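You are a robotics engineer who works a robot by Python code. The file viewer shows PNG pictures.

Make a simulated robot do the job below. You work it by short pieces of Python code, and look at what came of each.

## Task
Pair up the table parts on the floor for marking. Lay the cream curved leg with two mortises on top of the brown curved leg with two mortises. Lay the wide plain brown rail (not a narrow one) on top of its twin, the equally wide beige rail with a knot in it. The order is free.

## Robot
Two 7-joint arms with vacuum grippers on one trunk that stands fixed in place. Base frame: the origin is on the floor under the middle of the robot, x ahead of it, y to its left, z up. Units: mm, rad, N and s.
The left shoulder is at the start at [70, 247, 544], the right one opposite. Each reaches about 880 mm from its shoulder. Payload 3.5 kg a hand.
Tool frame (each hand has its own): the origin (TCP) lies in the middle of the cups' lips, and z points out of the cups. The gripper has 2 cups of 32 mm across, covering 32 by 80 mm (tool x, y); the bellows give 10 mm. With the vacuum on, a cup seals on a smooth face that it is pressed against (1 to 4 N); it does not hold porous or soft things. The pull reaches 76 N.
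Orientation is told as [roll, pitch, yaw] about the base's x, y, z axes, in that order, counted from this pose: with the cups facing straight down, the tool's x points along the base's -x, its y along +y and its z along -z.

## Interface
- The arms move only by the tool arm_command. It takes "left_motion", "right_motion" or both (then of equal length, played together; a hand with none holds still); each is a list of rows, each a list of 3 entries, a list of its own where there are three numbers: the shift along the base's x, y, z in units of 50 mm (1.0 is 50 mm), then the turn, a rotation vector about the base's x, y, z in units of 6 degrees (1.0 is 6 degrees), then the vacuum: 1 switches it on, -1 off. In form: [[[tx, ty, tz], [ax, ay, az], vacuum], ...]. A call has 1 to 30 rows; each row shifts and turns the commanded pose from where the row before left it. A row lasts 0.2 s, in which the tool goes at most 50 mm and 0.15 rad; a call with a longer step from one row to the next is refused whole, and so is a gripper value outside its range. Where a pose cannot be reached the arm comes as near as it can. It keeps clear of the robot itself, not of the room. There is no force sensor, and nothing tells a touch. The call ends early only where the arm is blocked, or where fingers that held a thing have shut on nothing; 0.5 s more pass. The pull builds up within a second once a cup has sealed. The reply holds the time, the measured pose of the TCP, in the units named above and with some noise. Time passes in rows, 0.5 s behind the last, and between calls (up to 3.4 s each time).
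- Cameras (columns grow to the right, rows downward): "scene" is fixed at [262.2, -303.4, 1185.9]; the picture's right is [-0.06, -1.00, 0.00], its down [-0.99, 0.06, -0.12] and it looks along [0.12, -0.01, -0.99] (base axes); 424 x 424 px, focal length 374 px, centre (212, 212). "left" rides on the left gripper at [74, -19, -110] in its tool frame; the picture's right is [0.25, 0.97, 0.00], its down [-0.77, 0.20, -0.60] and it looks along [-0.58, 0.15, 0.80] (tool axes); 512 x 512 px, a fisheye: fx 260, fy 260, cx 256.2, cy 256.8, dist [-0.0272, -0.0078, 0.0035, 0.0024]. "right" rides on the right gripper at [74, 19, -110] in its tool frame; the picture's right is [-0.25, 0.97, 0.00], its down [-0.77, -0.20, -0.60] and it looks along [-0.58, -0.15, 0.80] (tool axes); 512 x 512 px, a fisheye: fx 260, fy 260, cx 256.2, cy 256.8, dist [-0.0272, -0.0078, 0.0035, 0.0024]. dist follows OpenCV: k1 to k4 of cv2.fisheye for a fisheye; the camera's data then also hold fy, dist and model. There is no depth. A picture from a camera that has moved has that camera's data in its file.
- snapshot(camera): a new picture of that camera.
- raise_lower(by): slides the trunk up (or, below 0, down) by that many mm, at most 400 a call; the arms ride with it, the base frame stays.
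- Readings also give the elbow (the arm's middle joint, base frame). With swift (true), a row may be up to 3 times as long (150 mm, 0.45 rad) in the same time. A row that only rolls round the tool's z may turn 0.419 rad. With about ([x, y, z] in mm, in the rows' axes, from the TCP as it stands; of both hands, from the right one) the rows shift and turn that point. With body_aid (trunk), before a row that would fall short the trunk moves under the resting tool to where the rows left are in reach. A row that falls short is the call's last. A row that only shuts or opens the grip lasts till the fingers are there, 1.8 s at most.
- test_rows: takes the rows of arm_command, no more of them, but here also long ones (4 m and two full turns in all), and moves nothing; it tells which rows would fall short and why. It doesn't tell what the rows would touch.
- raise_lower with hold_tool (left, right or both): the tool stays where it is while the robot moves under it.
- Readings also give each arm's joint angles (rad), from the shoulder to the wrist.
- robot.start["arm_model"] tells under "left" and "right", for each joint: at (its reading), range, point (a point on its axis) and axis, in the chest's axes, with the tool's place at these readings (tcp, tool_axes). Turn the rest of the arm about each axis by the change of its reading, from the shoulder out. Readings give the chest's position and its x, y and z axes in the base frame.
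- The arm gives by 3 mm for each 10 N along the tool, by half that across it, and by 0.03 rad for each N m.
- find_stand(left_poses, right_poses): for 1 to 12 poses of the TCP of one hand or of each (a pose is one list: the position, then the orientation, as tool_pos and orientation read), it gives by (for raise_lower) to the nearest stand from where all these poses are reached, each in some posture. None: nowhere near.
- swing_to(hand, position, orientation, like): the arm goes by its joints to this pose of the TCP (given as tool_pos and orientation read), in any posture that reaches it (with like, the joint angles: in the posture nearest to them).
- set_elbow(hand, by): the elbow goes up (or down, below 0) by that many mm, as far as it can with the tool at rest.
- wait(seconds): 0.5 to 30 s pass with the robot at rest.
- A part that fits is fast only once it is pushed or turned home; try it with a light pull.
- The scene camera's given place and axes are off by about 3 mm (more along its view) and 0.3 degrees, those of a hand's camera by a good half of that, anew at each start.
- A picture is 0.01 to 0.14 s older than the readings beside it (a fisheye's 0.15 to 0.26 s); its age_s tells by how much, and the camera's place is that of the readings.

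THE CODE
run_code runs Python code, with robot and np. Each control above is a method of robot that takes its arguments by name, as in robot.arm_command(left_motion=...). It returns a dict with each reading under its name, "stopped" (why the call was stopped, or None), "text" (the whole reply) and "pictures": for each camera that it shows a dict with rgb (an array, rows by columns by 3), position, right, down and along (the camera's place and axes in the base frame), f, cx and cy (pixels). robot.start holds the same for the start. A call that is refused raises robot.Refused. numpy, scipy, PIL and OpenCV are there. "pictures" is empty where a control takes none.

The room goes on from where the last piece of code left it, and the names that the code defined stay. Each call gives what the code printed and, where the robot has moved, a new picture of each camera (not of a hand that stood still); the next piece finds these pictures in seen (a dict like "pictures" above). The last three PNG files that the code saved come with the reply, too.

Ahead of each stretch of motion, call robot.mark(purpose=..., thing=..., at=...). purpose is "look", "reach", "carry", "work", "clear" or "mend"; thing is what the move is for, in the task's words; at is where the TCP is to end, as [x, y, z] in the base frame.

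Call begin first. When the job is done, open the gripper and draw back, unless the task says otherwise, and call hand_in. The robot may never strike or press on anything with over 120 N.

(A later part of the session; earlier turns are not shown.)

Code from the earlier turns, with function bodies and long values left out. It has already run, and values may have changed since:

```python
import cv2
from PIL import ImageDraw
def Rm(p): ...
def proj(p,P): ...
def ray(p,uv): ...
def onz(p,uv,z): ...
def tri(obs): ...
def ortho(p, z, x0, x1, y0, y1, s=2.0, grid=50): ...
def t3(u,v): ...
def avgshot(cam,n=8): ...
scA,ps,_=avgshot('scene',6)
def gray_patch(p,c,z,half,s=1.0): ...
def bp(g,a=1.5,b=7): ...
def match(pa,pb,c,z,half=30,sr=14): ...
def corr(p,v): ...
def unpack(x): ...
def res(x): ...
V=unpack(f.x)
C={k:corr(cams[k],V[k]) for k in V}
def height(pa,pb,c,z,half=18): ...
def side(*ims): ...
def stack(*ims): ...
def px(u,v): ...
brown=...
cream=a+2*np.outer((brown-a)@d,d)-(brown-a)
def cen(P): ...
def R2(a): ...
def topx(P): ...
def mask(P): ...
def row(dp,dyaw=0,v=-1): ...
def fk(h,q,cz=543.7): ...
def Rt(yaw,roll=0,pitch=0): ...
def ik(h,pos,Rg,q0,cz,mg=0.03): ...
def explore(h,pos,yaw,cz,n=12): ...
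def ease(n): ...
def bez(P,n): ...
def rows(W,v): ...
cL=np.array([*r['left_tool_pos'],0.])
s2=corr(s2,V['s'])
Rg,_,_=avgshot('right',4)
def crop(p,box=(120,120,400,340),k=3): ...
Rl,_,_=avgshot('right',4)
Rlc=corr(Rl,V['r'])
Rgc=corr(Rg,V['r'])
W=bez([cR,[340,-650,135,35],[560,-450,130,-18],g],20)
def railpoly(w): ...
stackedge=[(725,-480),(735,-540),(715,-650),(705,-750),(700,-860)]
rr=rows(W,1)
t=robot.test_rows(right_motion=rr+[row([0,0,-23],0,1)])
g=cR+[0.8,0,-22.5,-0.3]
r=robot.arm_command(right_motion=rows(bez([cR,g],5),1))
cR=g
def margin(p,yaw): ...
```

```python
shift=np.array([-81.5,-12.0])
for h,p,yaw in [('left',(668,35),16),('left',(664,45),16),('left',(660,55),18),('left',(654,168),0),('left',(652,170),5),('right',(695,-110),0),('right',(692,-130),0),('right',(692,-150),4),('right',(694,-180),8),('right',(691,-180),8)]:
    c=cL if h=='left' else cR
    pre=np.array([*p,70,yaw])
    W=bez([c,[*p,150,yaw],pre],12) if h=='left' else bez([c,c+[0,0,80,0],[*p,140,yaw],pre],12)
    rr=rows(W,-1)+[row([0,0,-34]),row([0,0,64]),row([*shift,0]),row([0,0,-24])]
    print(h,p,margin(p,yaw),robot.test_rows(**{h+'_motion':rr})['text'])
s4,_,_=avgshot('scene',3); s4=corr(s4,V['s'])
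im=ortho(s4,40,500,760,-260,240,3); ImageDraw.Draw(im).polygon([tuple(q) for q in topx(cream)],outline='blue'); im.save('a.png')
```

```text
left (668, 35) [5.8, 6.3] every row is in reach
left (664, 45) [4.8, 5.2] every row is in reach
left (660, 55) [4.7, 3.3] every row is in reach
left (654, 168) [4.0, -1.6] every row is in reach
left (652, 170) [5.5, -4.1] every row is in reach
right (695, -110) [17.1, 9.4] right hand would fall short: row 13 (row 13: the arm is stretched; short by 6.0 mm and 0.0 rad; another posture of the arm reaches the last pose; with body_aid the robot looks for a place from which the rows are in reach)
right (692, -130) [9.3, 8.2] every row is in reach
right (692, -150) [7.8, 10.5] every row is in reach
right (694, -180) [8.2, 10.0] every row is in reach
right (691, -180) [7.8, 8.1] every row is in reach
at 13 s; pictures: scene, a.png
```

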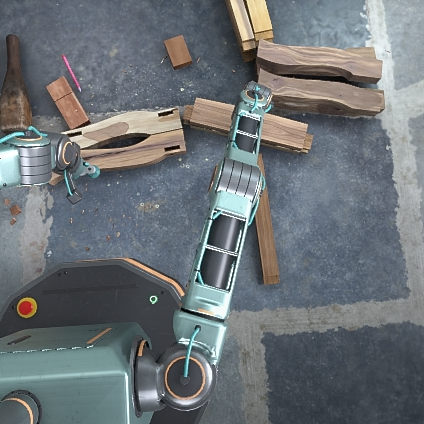

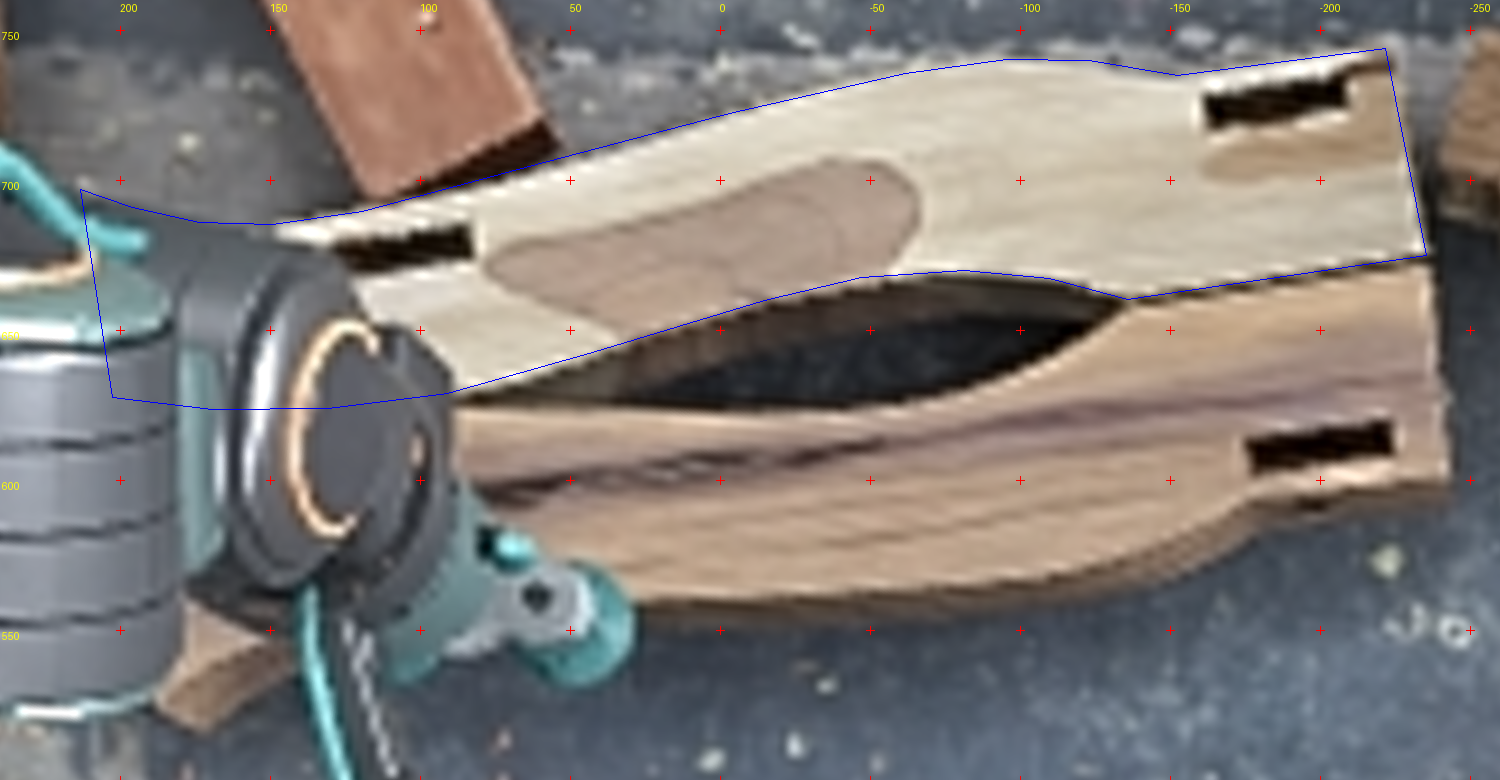

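```python
g=np.array([560,-470,200,-18.3])
robot.mark(purpose='clear',thing='wide plain brown rail',at=g[:3].tolist())
r=robot.arm_command(right_motion=[row([0,0,0],0,-1)]*3+rows(bez([cR,cR+[0,0,90,0],g],9),-1)); print(r['text']); cR=g
s5,_,_=avgshot('scene',3); s5=corr(s5,V['s'])
stack(ortho(s2,30,540,800,-700,-200,2.5),ortho(s5,60,540,800,-700,-200,2.5)).save('a.png')
cL=np.array([491.4,-0.4,280.7,0])
pre=np.array([668.5,35,68,16.])
rr=rows(bez([cL,[650,45,190,16],pre],12),-1)
t=robot.test_rows(left_motion=rr+[row([0,0,-32]),row([0,0,64]),row([*shift,0]),row([0,0,-24])]); print(t['text'])
if 'every row' in t['text'] and r['stopped'] is None:
    robot.mark(purpose='reach',thing='cream curved leg with two mortises',at=[668.5,35,39])
    r=robot.arm_command(left_motion=rr); print(r['text']); cL=pre.copy()
    Ln,_,_=avgshot('left',6); Lnc=corr(Ln,V['l'])
    im=ortho(Lnc,40,500,760,-260,240,3); D=ImageDraw.Draw(im); D.polygon([tuple(q) for q in topx(cream)],outline='blue')
    for s in (-24,24):
        q=topx(np.array([np.array(r['left_tool_pos'][:2])+R2(16)@[0,s]]))[0]; D.ellipse([q[0]-48,q[1]-48,q[0]+48,q[1]+48],outline='red')
    im.save('b.png')
    for c in [(570,91),(612,-199),(605,0),(726,-184)]: print(c,height(C['l'],Lnc,c,40,25))
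```

```text
time_s: 16.6
left_tool_pos: [491.4, -0.5, 280.6]
left_orientation: [0.0, 0.0, 0.0]
left_joint angles: [2.204, -0.086, 0.806, 1.723, 0.679, -0.517, 0.225]
left_elbow: [369.4, 194.8, 698.4]
right_tool_pos: [559.9, -467.4, 199.3]
right_orientation: [0.002, -0.004, -0.317]
right_joint angles: [2.129, 0.508, 0.007, 1.482, 0.316, -0.564, -0.293]
right_elbow: [347.8, -418.1, 645.0]
right joints allow a turn about the tool's z of: [3.84, -3.665]
trunk travel left (down, up): [0.0, 840.0]
chest position: [0.3, -0.9, 505.1]
chest axes: [[1.0, 0.0, -0.0002], [0.0, 1.0, 0.0002], [0.0002, -0.0002, 1.0]]
every row is in reach
time_s: 20.1
left_tool_pos: [669.7, 36.1, 70.6]
left_orientation: [0.002, -0.002, 0.277]
left_joint angles: [1.4, -0.328, 0.241, 0.419, 0.499, -0.922, 0.15]
left_elbow: [394.7, 123.3, 419.9]
right_tool_pos: [560.1, -467.3, 199.1]
right_orientation: [0.0, -0.002, -0.317]
right_joint angles: [2.128, 0.508, 0.007, 1.482, 0.316, -0.565, -0.293]
right_elbow: [349.4, -420.2, 645.9]
left joints allow a turn about the tool's z of: [4.189, -2.967]
trunk travel left (down, up): [0.0, 840.0]
chest position: [0.3, -0.9, 505.1]
chest axes: [[1.0, 0.0, -0.0003], [0.0, 1.0, 0.0002], [0.0003, -0.0002, 1.0]]
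(570, 91) (0.98, (array([570.7,  91.9,  40.1]), [array([0.4, 0.5]), array([-0.7, -1.6])]))
(612, -199) (0.24, (array([ 610.9, -198.7,   37.4]), [array([ 0.8, -1.1]), array([-2.6,  2.1])]))
(605, 0) (0.98, (array([605.7,   1.1,  38.5]), [array([0.6, 0.1]), array([-1.8, -0.9])]))
(726, -184) (0.48, (array([ 730. , -185.9,   35.6]), [array([-0. ,  0.2]), array([ 0.2, -0.5])]))
at 20 s; pictures: scene, right, left, a.png, b.png
```

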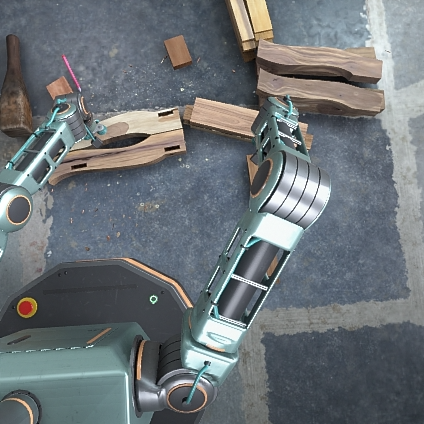

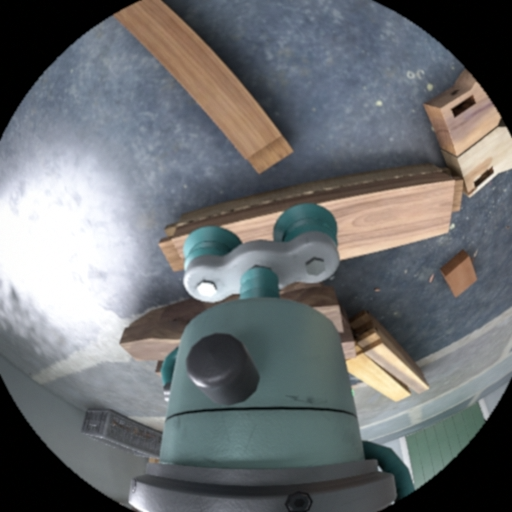

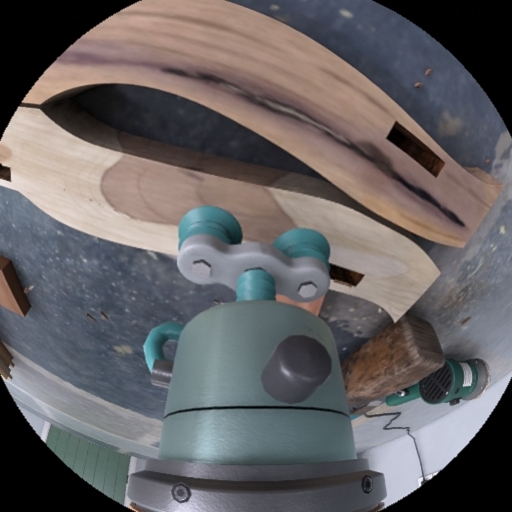

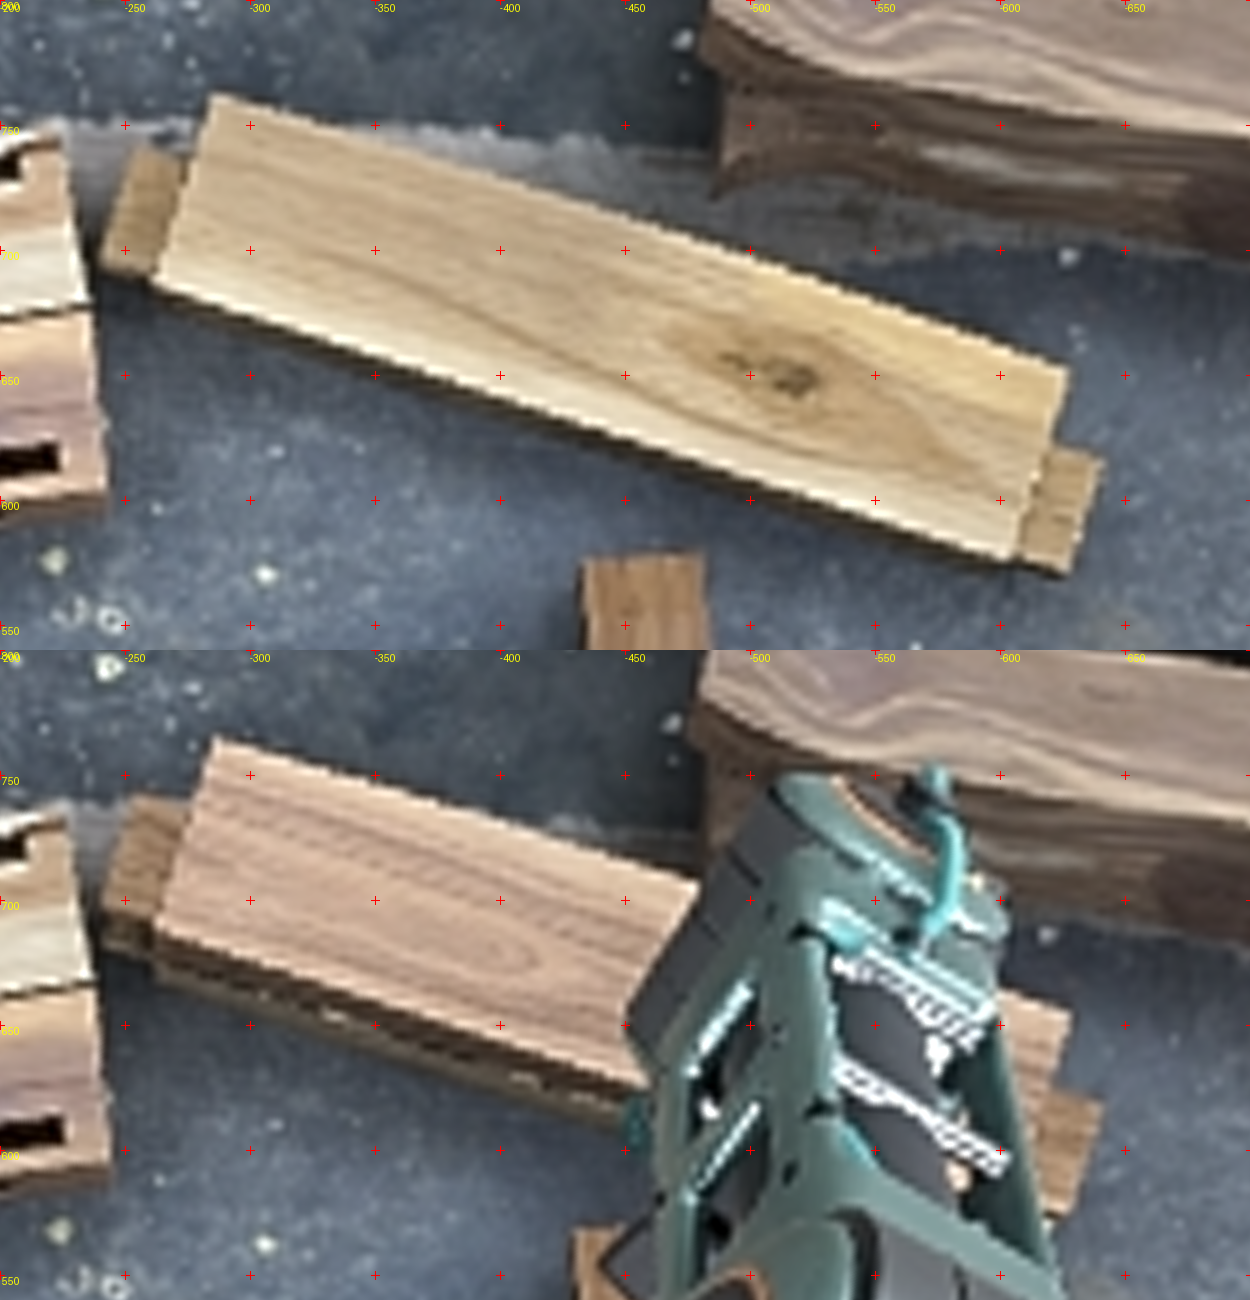

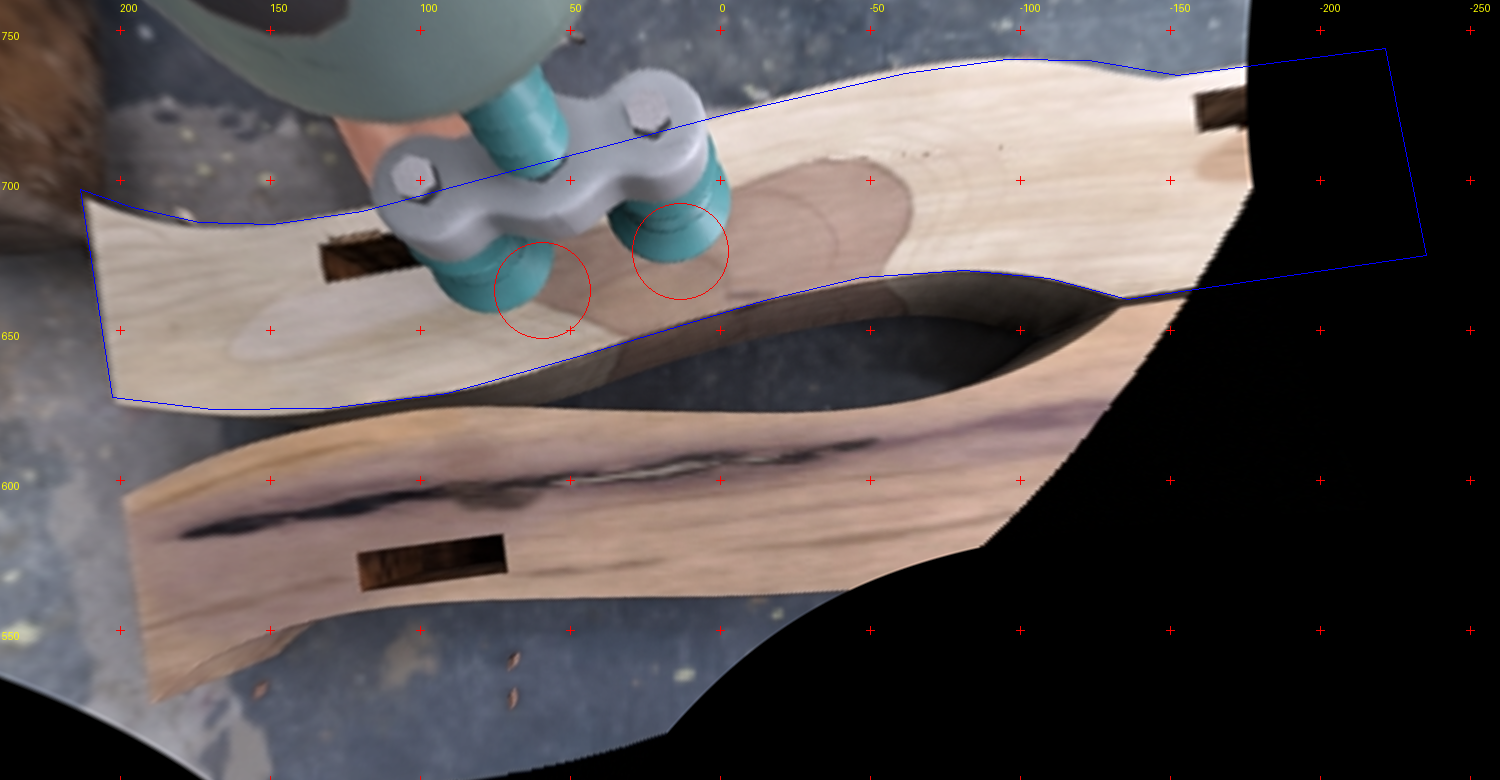

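```python
cL=np.array([669.7,36.1,70.6,16.])
g=cL+[-0.7,0,-34.5,0]
rr=rows(bez([cL,g],5),-1)
for x in rr[-2:]: x[2]=1
rr+=[row([0,0,0],0,1)]*2
t=robot.test_rows(left_motion=rr); print(t['text'])
if 'every row' in t['text']:
    r=robot.arm_command(left_motion=rr); print(r['text']); cL=g; gripL=r
    Lg,_,_=avgshot('left',6); Lgc=corr(Lg,V['l'])
    side(crop(Ln),crop(Lg)).save('a.png')
    ortho(Lgc,40,500,760,-260,240,3).save('b.png')
```

```text
every row is in reach
time_s: 21.6
left_tool_pos: [669.3, 36.3, 40.6]
left_orientation: [0.003, 0.0, 0.277]
left_joint angles: [1.234, -0.33, -0.042, 0.188, 0.143, -1.065, 0.478]
left_elbow: [380.2, 132.7, 363.3]
right_tool_pos: [559.9, -467.3, 199.8]
right_orientation: [0.002, -0.004, -0.317]
right_joint angles: [2.128, 0.508, 0.007, 1.48, 0.316, -0.565, -0.293]
right_elbow: [349.4, -420.2, 645.9]
left joints allow a turn about the tool's z of: [3.84, -2.618]
trunk travel left (down, up): [0.0, 840.0]
chest position: [1.0, 0.1, 505.0]
chest axes: [[1.0, 0.0005, 0.0015], [-0.0005, 1.0, 0.0003], [-0.0015, -0.0003, 1.0]]
at 22 s; pictures: scene, left, a.png, b.png
```

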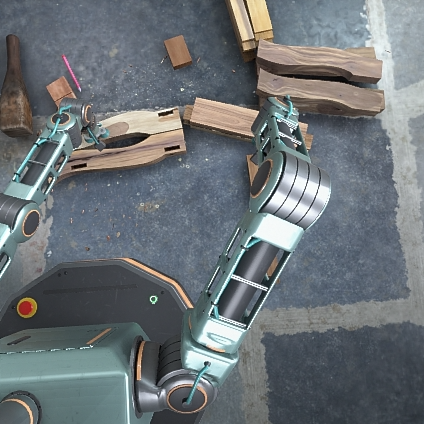

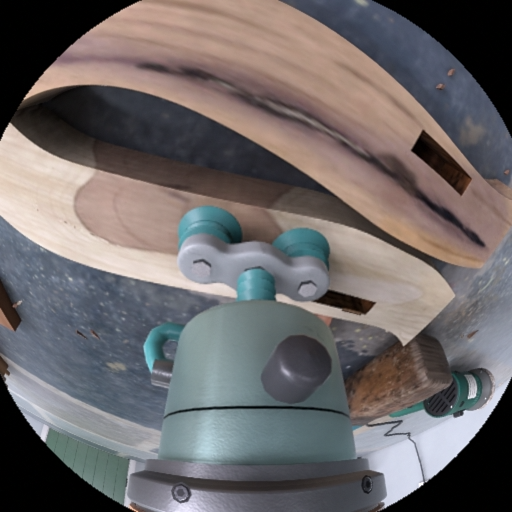

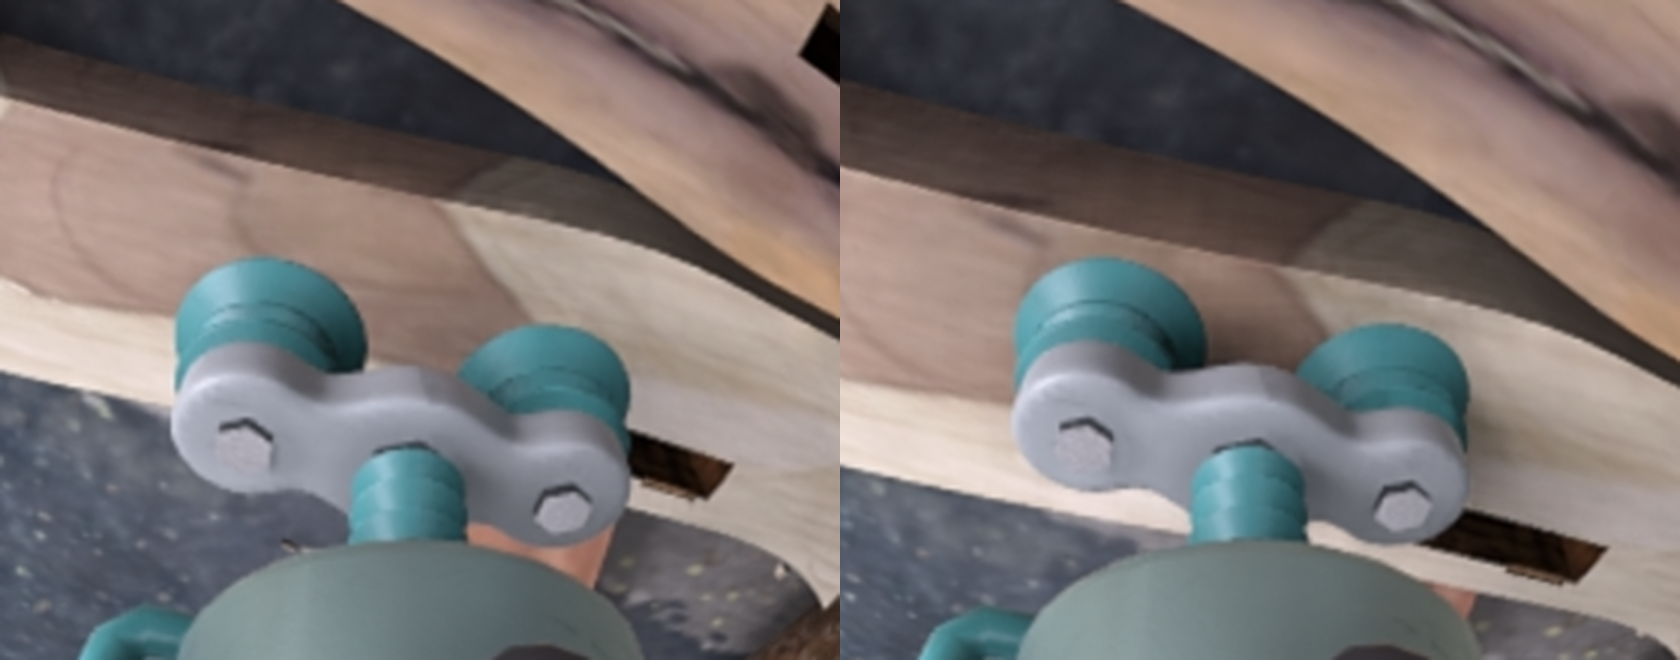

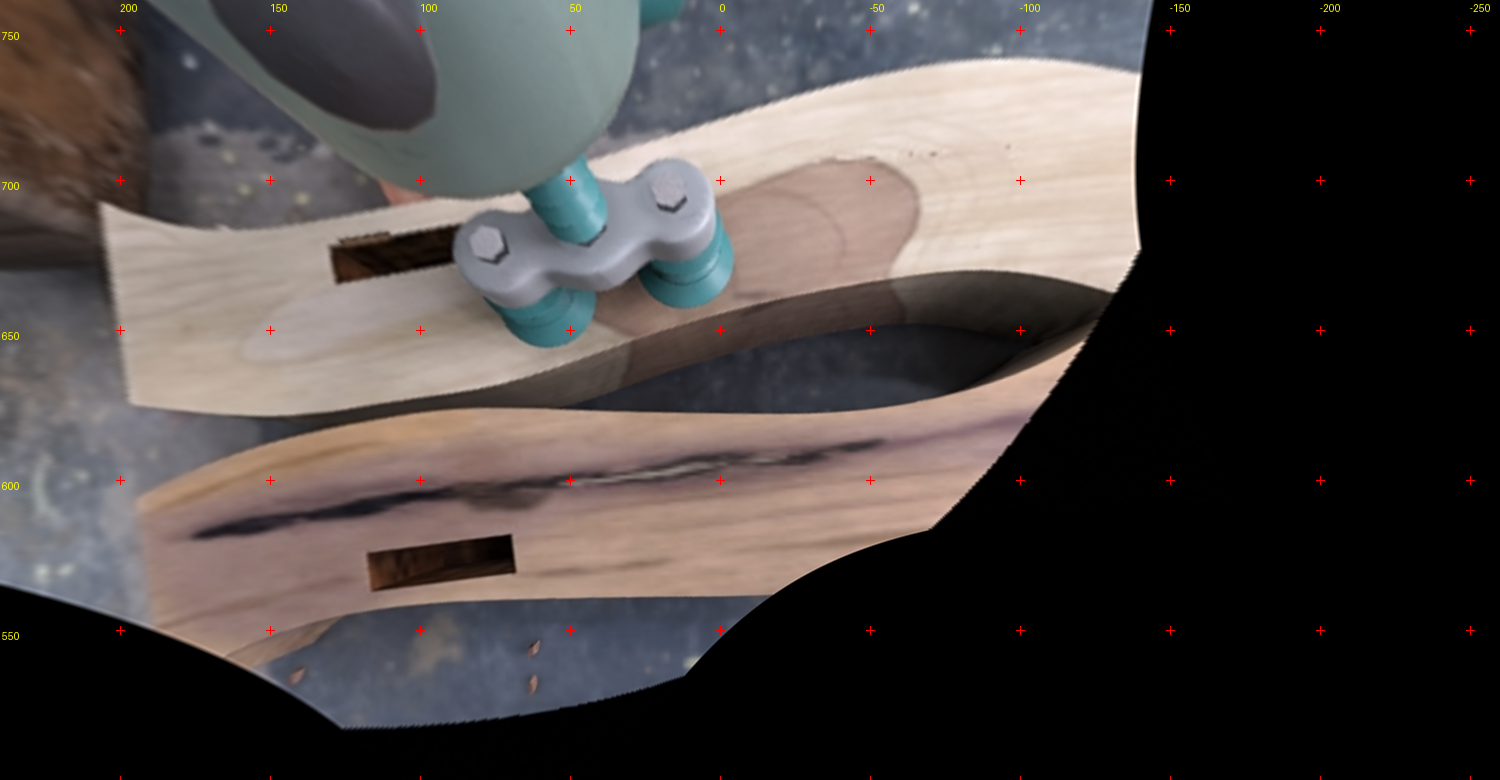

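```python
robot.mark(purpose='carry',thing='cream curved leg with two mortises',at=[float(cL[0]+shift[0]),float(cL[1]+shift[1]),80])
g=cL+[0,0,66,0]
r=robot.arm_command(left_motion=rows(bez([cL,g],8),1)); print(r['text']); cL=g
Ll,_,_=avgshot('left',6); Llc=corr(Ll,V['l']); s6,_,_=avgshot('scene',3); s6=corr(s6,V['s']); R6,_,_=avgshot('right',4); R6=corr(R6,V['r'])
side(crop(Lg,(0,60,512,400),2),crop(Ll,(0,60,512,400),2)).save('a.png')
zt=r['left_tool_pos'][2]
ims=[ortho(p,zt,500,760,-260,240,3) for p in (s6,Llc)]
for im in ims: ImageDraw.Draw(im).polygon([tuple(q) for q in topx(cream)],outline='blue')
stack(*ims).save('b.png'); crop(R6,(256,0,512,300),4).save('c.png')
```

```text
time_s: 23.6
left_tool_pos: [667.4, 37.1, 100.0]
left_orientation: [0.008, 0.001, 0.277]
left_joint angles: [1.58, -0.314, 0.185, 0.689, 0.297, -0.871, 0.361]
left_elbow: [410.1, 129.7, 474.4]
right_tool_pos: [560.2, -467.3, 198.9]
right_orientation: [0.0, -0.002, -0.317]
right_joint angles: [2.129, 0.506, 0.007, 1.482, 0.316, -0.565, -0.293]
right_elbow: [351.8, -420.6, 644.2]
left joints allow a turn about the tool's z of: [4.363, -3.142]
trunk travel left (down, up): [0.0, 840.0]
chest position: [-0.2, 0.9, 503.9]
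chest axes: [[1.0, 0.0, -0.0009], [0.0, 1.0, 0.0003], [0.0009, -0.0003, 1.0]]
at 24 s; pictures: scene, left, b.png, c.png
```

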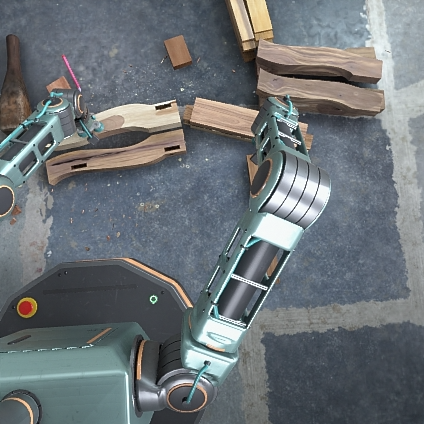

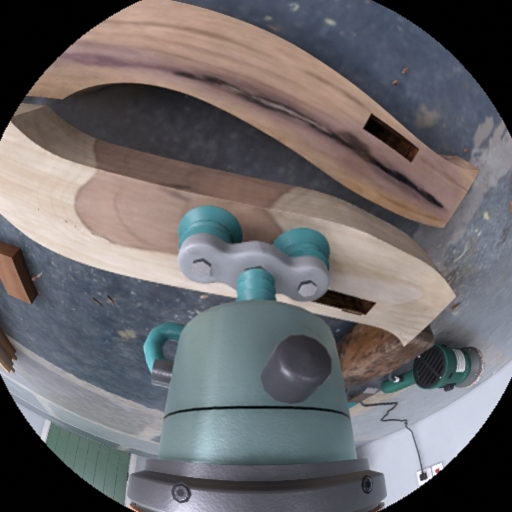

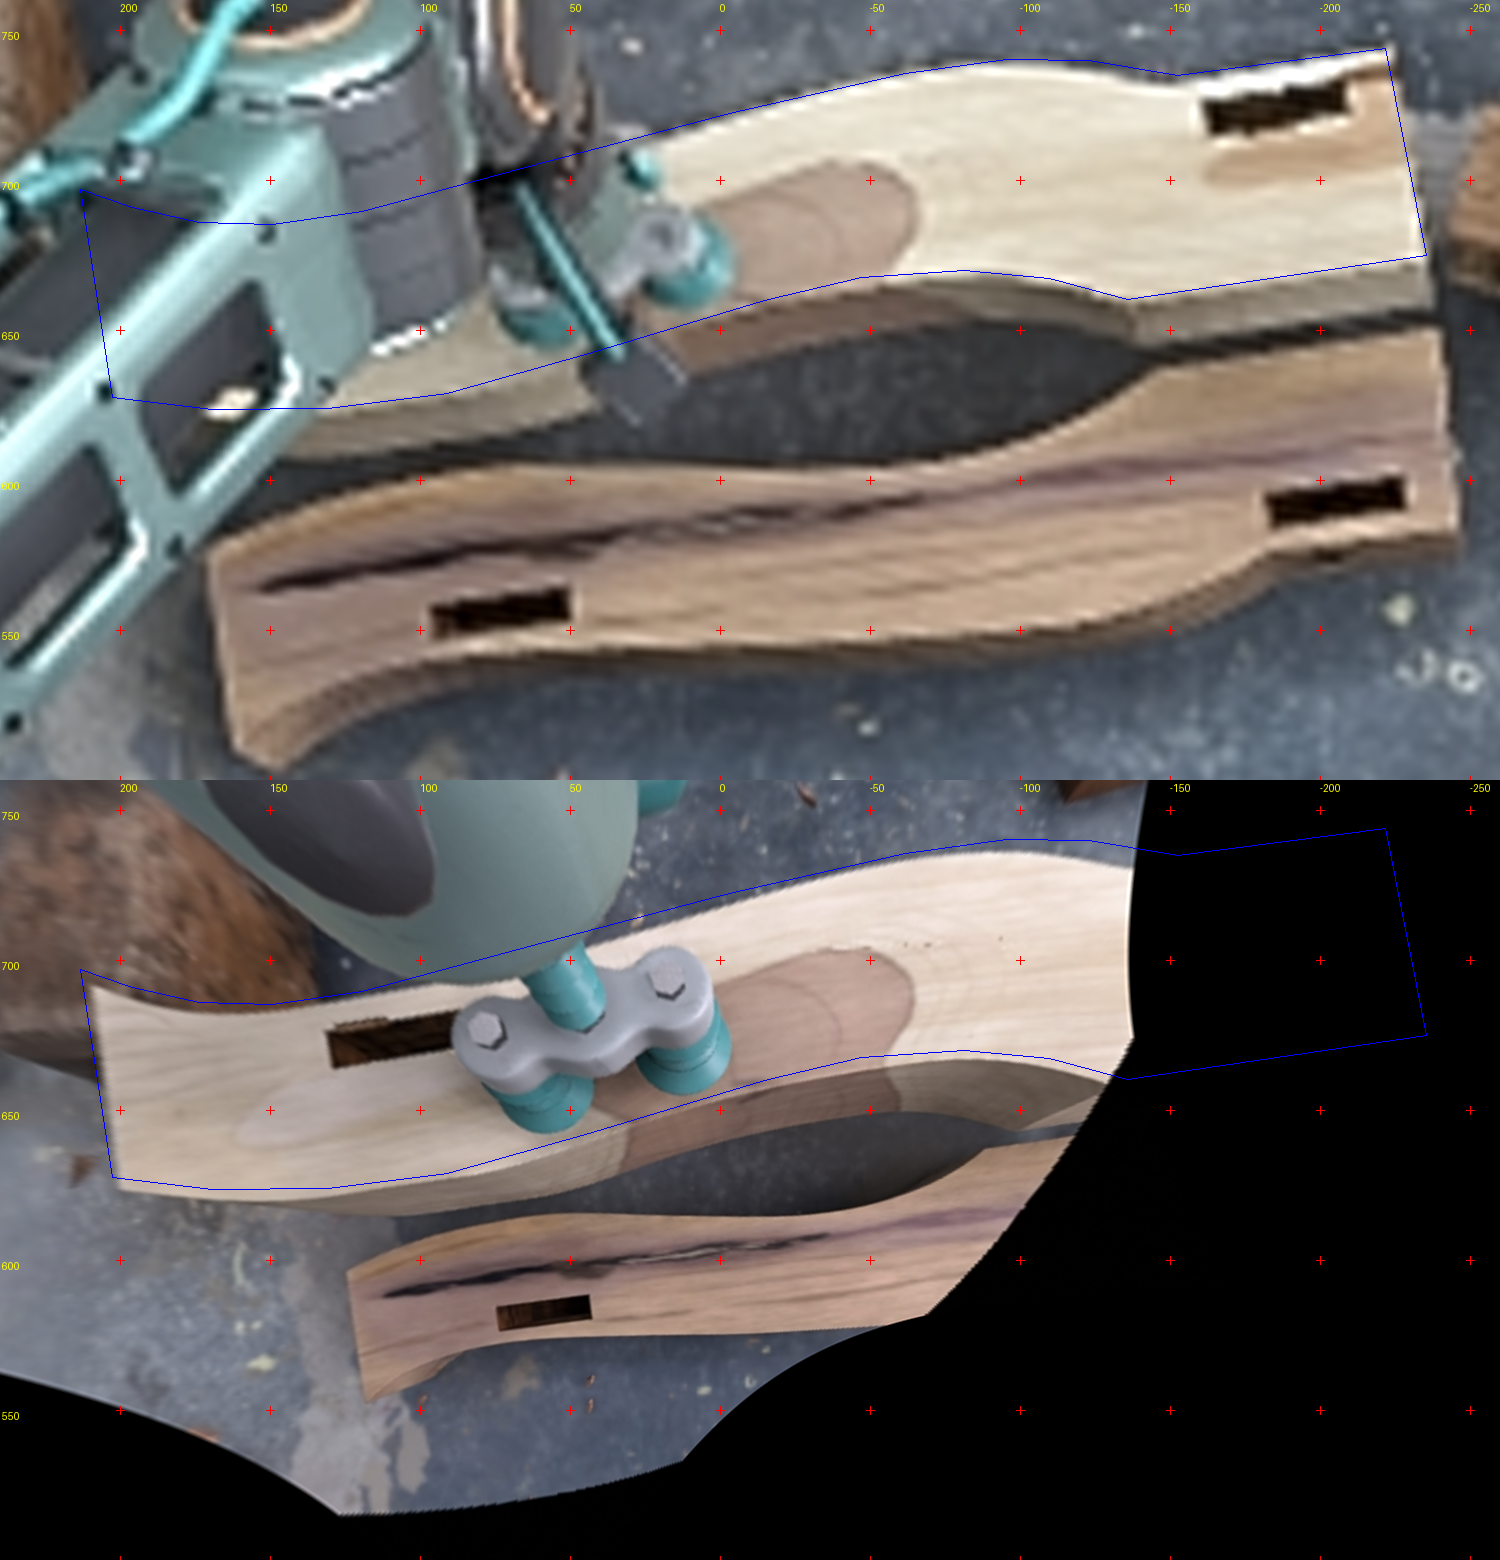

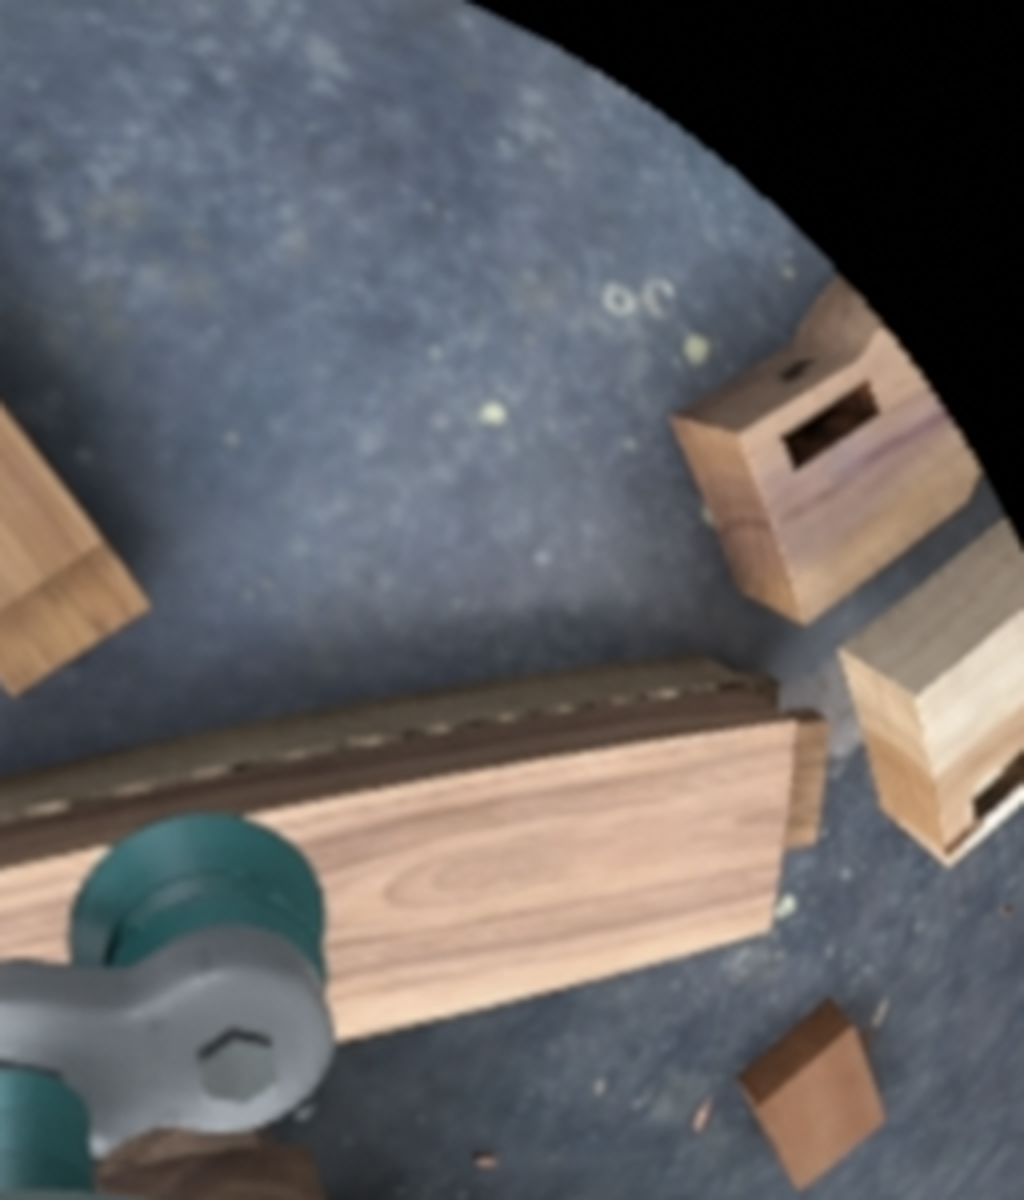

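```python
X,e=tri([(s6,proj(s6,[*px(1424,262),zt])),(R6,(256+918/4-.4,698/4-.4))]); print('far corner',X,e)
g=np.array([cL[0]-80,cL[1]-12.3,77.5,16])
W=bez([cL,cL+[-70,-11,8,0],g+[0,0,34,0],g+[0,0,22,0],g],12); print(W.round(1))
rr=rows(W,1); t=robot.test_rows(left_motion=rr); print(t['text'])
if X[2]>92 and 'every row' in t['text']:
    r=robot.arm_command(left_motion=rr); print(r['text']); cL=g
    s7,_,_=avgshot('scene',3); s7=corr(s7,V['s']); R7,_,_=avgshot('right',4); R7=corr(R7,V['r'])
    im=ortho(s7,80,500,760,-260,240,3); ImageDraw.Draw(im).polygon([tuple(q) for q in topx(brown)],outline='red'); im.save('a.png')
    crop(R7,(256,0,512,300),4).save('c.png')
```

```text
far corner [ 672.8 -234.8  100.3] [array([ 0. , -0.1]), array([ 0. , -0.2])]
[[669.   36.1 102.1  16. ]
 [667.3  35.8 102.3  16. ]
 [662.1  35.  102.9  16. ]
 [654.   33.7 103.8  16. ]
 [643.3  32.1 105.   16. ]
 [630.9  30.2 106.3  16. ]
 [617.6  28.1 107.3  16. ]
 [604.3  26.1 107.2  16. ]
 [592.9  24.4 102.8  16. ]
 [589.4  23.9  92.8  16. ]
 [589.   23.8  84.5  16. ]
 [589.   23.8  79.3  16. ]
 [589.   23.8  77.5  16. ]]
every row is in reach
time_s: 26.4
left_tool_pos: [587.9, 22.9, 80.6]
left_orientation: [-0.005, 0.003, 0.276]
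left_joint angles: [1.726, -0.288, 0.323, 1.155, 0.318, -0.546, 0.44]
left_elbow: [410.2, 135.5, 526.4]
right_tool_pos: [560.0, -467.4, 199.2]
right_orientation: [0.002, -0.004, -0.317]
right_joint angles: [2.129, 0.508, 0.007, 1.482, 0.316, -0.565, -0.293]
right_elbow: [350.9, -417.7, 643.3]
left joints allow a turn about the tool's z of: [3.665, -3.665]
trunk travel left (down, up): [0.0, 840.0]
chest position: [-0.7, 0.9, 504.0]
chest axes: [[1.0, -0.0001, 0.0003], [0.0001, 1.0, 0.0003], [-0.0003, -0.0003, 1.0]]
at 26 s; pictures: scene, left, a.png, c.png
```

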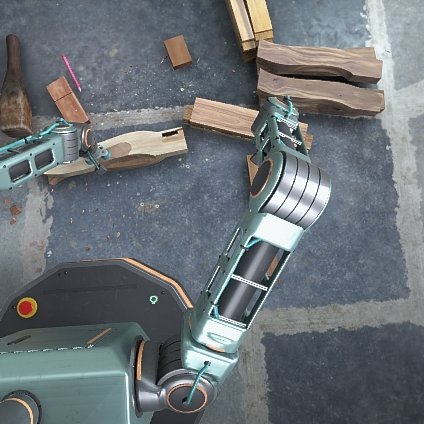

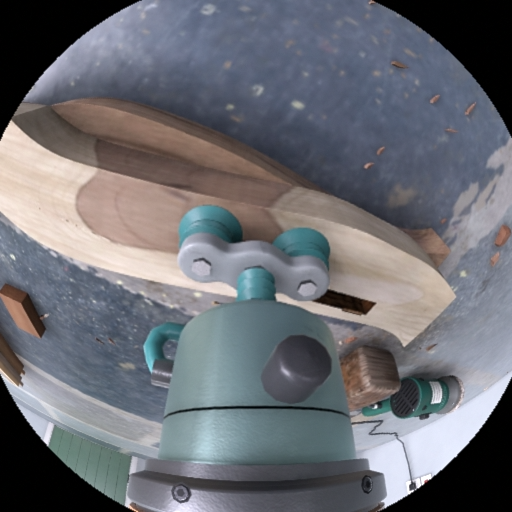

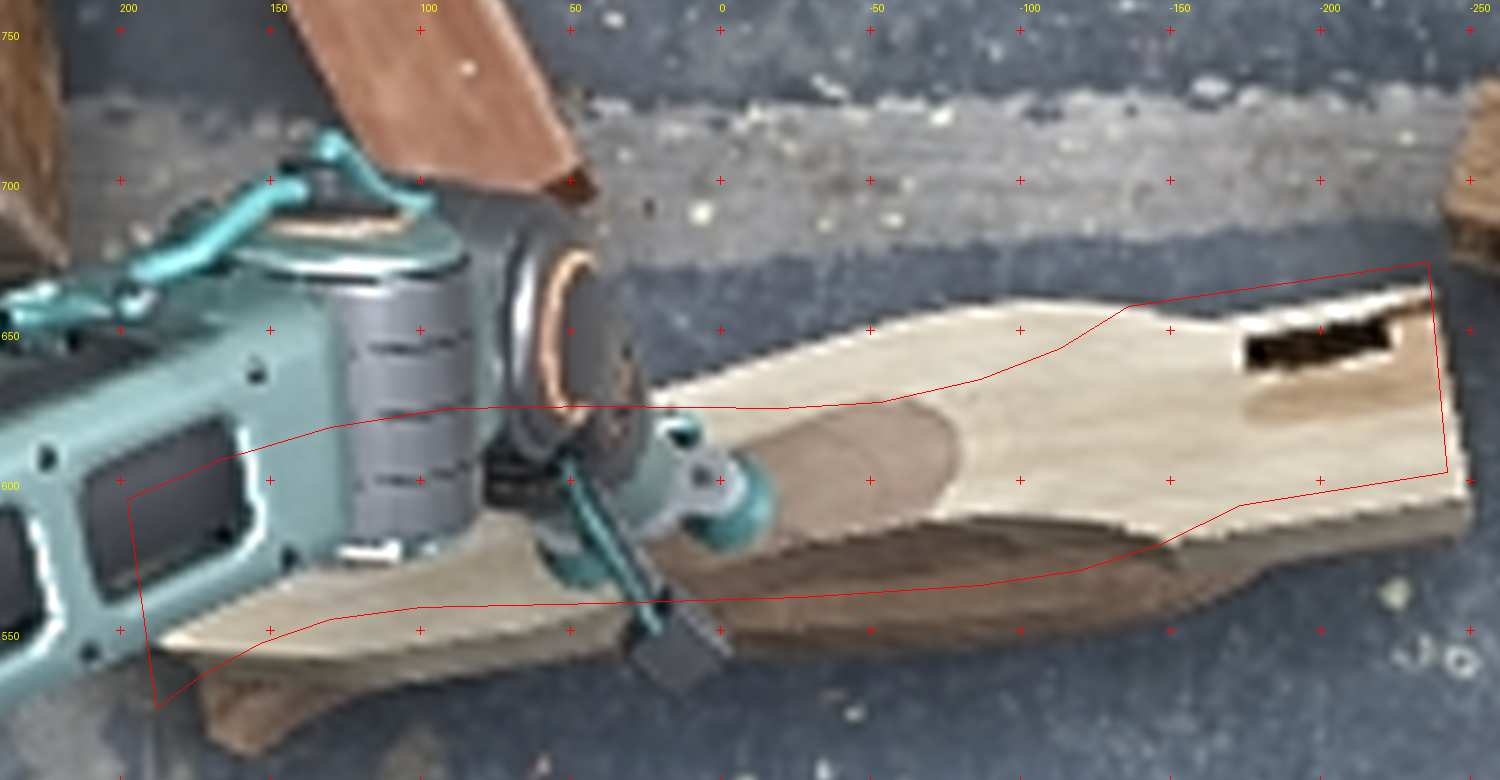

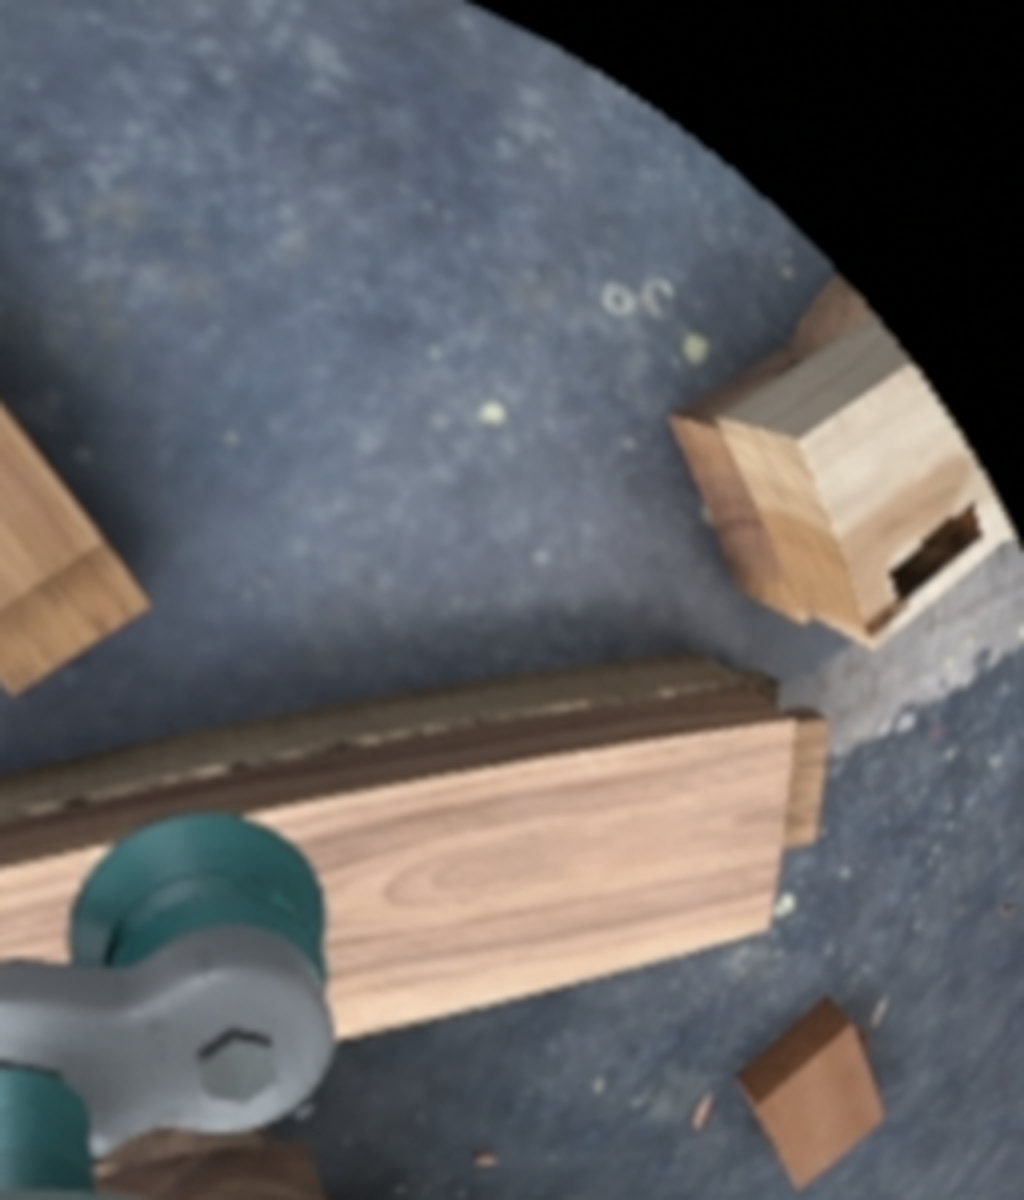

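```python
g=np.array([520,110,240,16.])
robot.mark(purpose='clear',thing='cream curved leg with two mortises',at=g[:3].tolist())
r=robot.arm_command(left_motion=[row([0,0,0],0,-1)]*3+rows(bez([cL,cL+[0,0,100,0],g],9),-1)); print(r['text']); cL=g
s8,_,_=avgshot('scene',4); s8=corr(s8,V['s']); L8,_,_=avgshot('left',4); L8=corr(L8,V['l']); R8,_,_=avgshot('right',4); R8=corr(R8,V['r'])
side(crop(scA,(0,0,424,330),2),crop(s8,(0,0,424,330),2)).save('a.png')
im=ortho(s8,80,500,760,-260,240,3); ImageDraw.Draw(im).polygon([tuple(q) for q in topx(brown)],outline='red'); im.save('b.png')
for c in [(646,-198),(612,-65),(597,95)]: print(c,height(s8,L8,c,80,25))
print(height(s8,R8,(646,-198),80,20)); print('rail',height(s8,R8,(700,-350),60,25))
```

```text
time_s: 30.2
left_tool_pos: [519.2, 109.8, 238.8]
left_orientation: [0.002, 0.001, 0.28]
left_joint angles: [2.243, -0.044, 0.421, 1.806, 0.335, -0.45, 0.433]
left_elbow: [365.3, 215.6, 703.8]
right_tool_pos: [560.1, -467.3, 199.2]
right_orientation: [0.002, -0.004, -0.317]
right_joint angles: [2.129, 0.506, 0.007, 1.482, 0.316, -0.565, -0.293]
right_elbow: [349.8, -421.0, 647.2]
left joints allow a turn about the tool's z of: [2.269, -2.793]
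trunk travel left (down, up): [0.0, 840.0]
chest position: [-0.4, 0.9, 504.1]
chest axes: [[1.0, 0.0, -0.0002], [0.0, 1.0, 0.0001], [0.0002, -0.0001, 1.0]]
(646, -198) (0.97, (array([ 644.9, -198.4,   79.4]), [array([0.2, 0.4]), array([-0.1,  0.9])]))
(612, -65) (0.97, (array([611. , -65.4,  79.4]), [array([0.2, 0.4]), array([-0.1,  1. ])]))
(597, 95) (0.64, (array([595.5,  93.8,  78.9]), [array([0.5, 0.5]), array([0.3, 1.8])]))
(0.96, (array([ 644.5, -198.4,   84.2]), [array([-0.,  0.]), array([0. , 0.1])]))
rail (0.96, (array([ 697.9, -349.4,   64.2]), [array([-0.1,  0.1]), array([-0.2,  0.5])]))
at 30 s; pictures: scene, left, a.png, b.png
```

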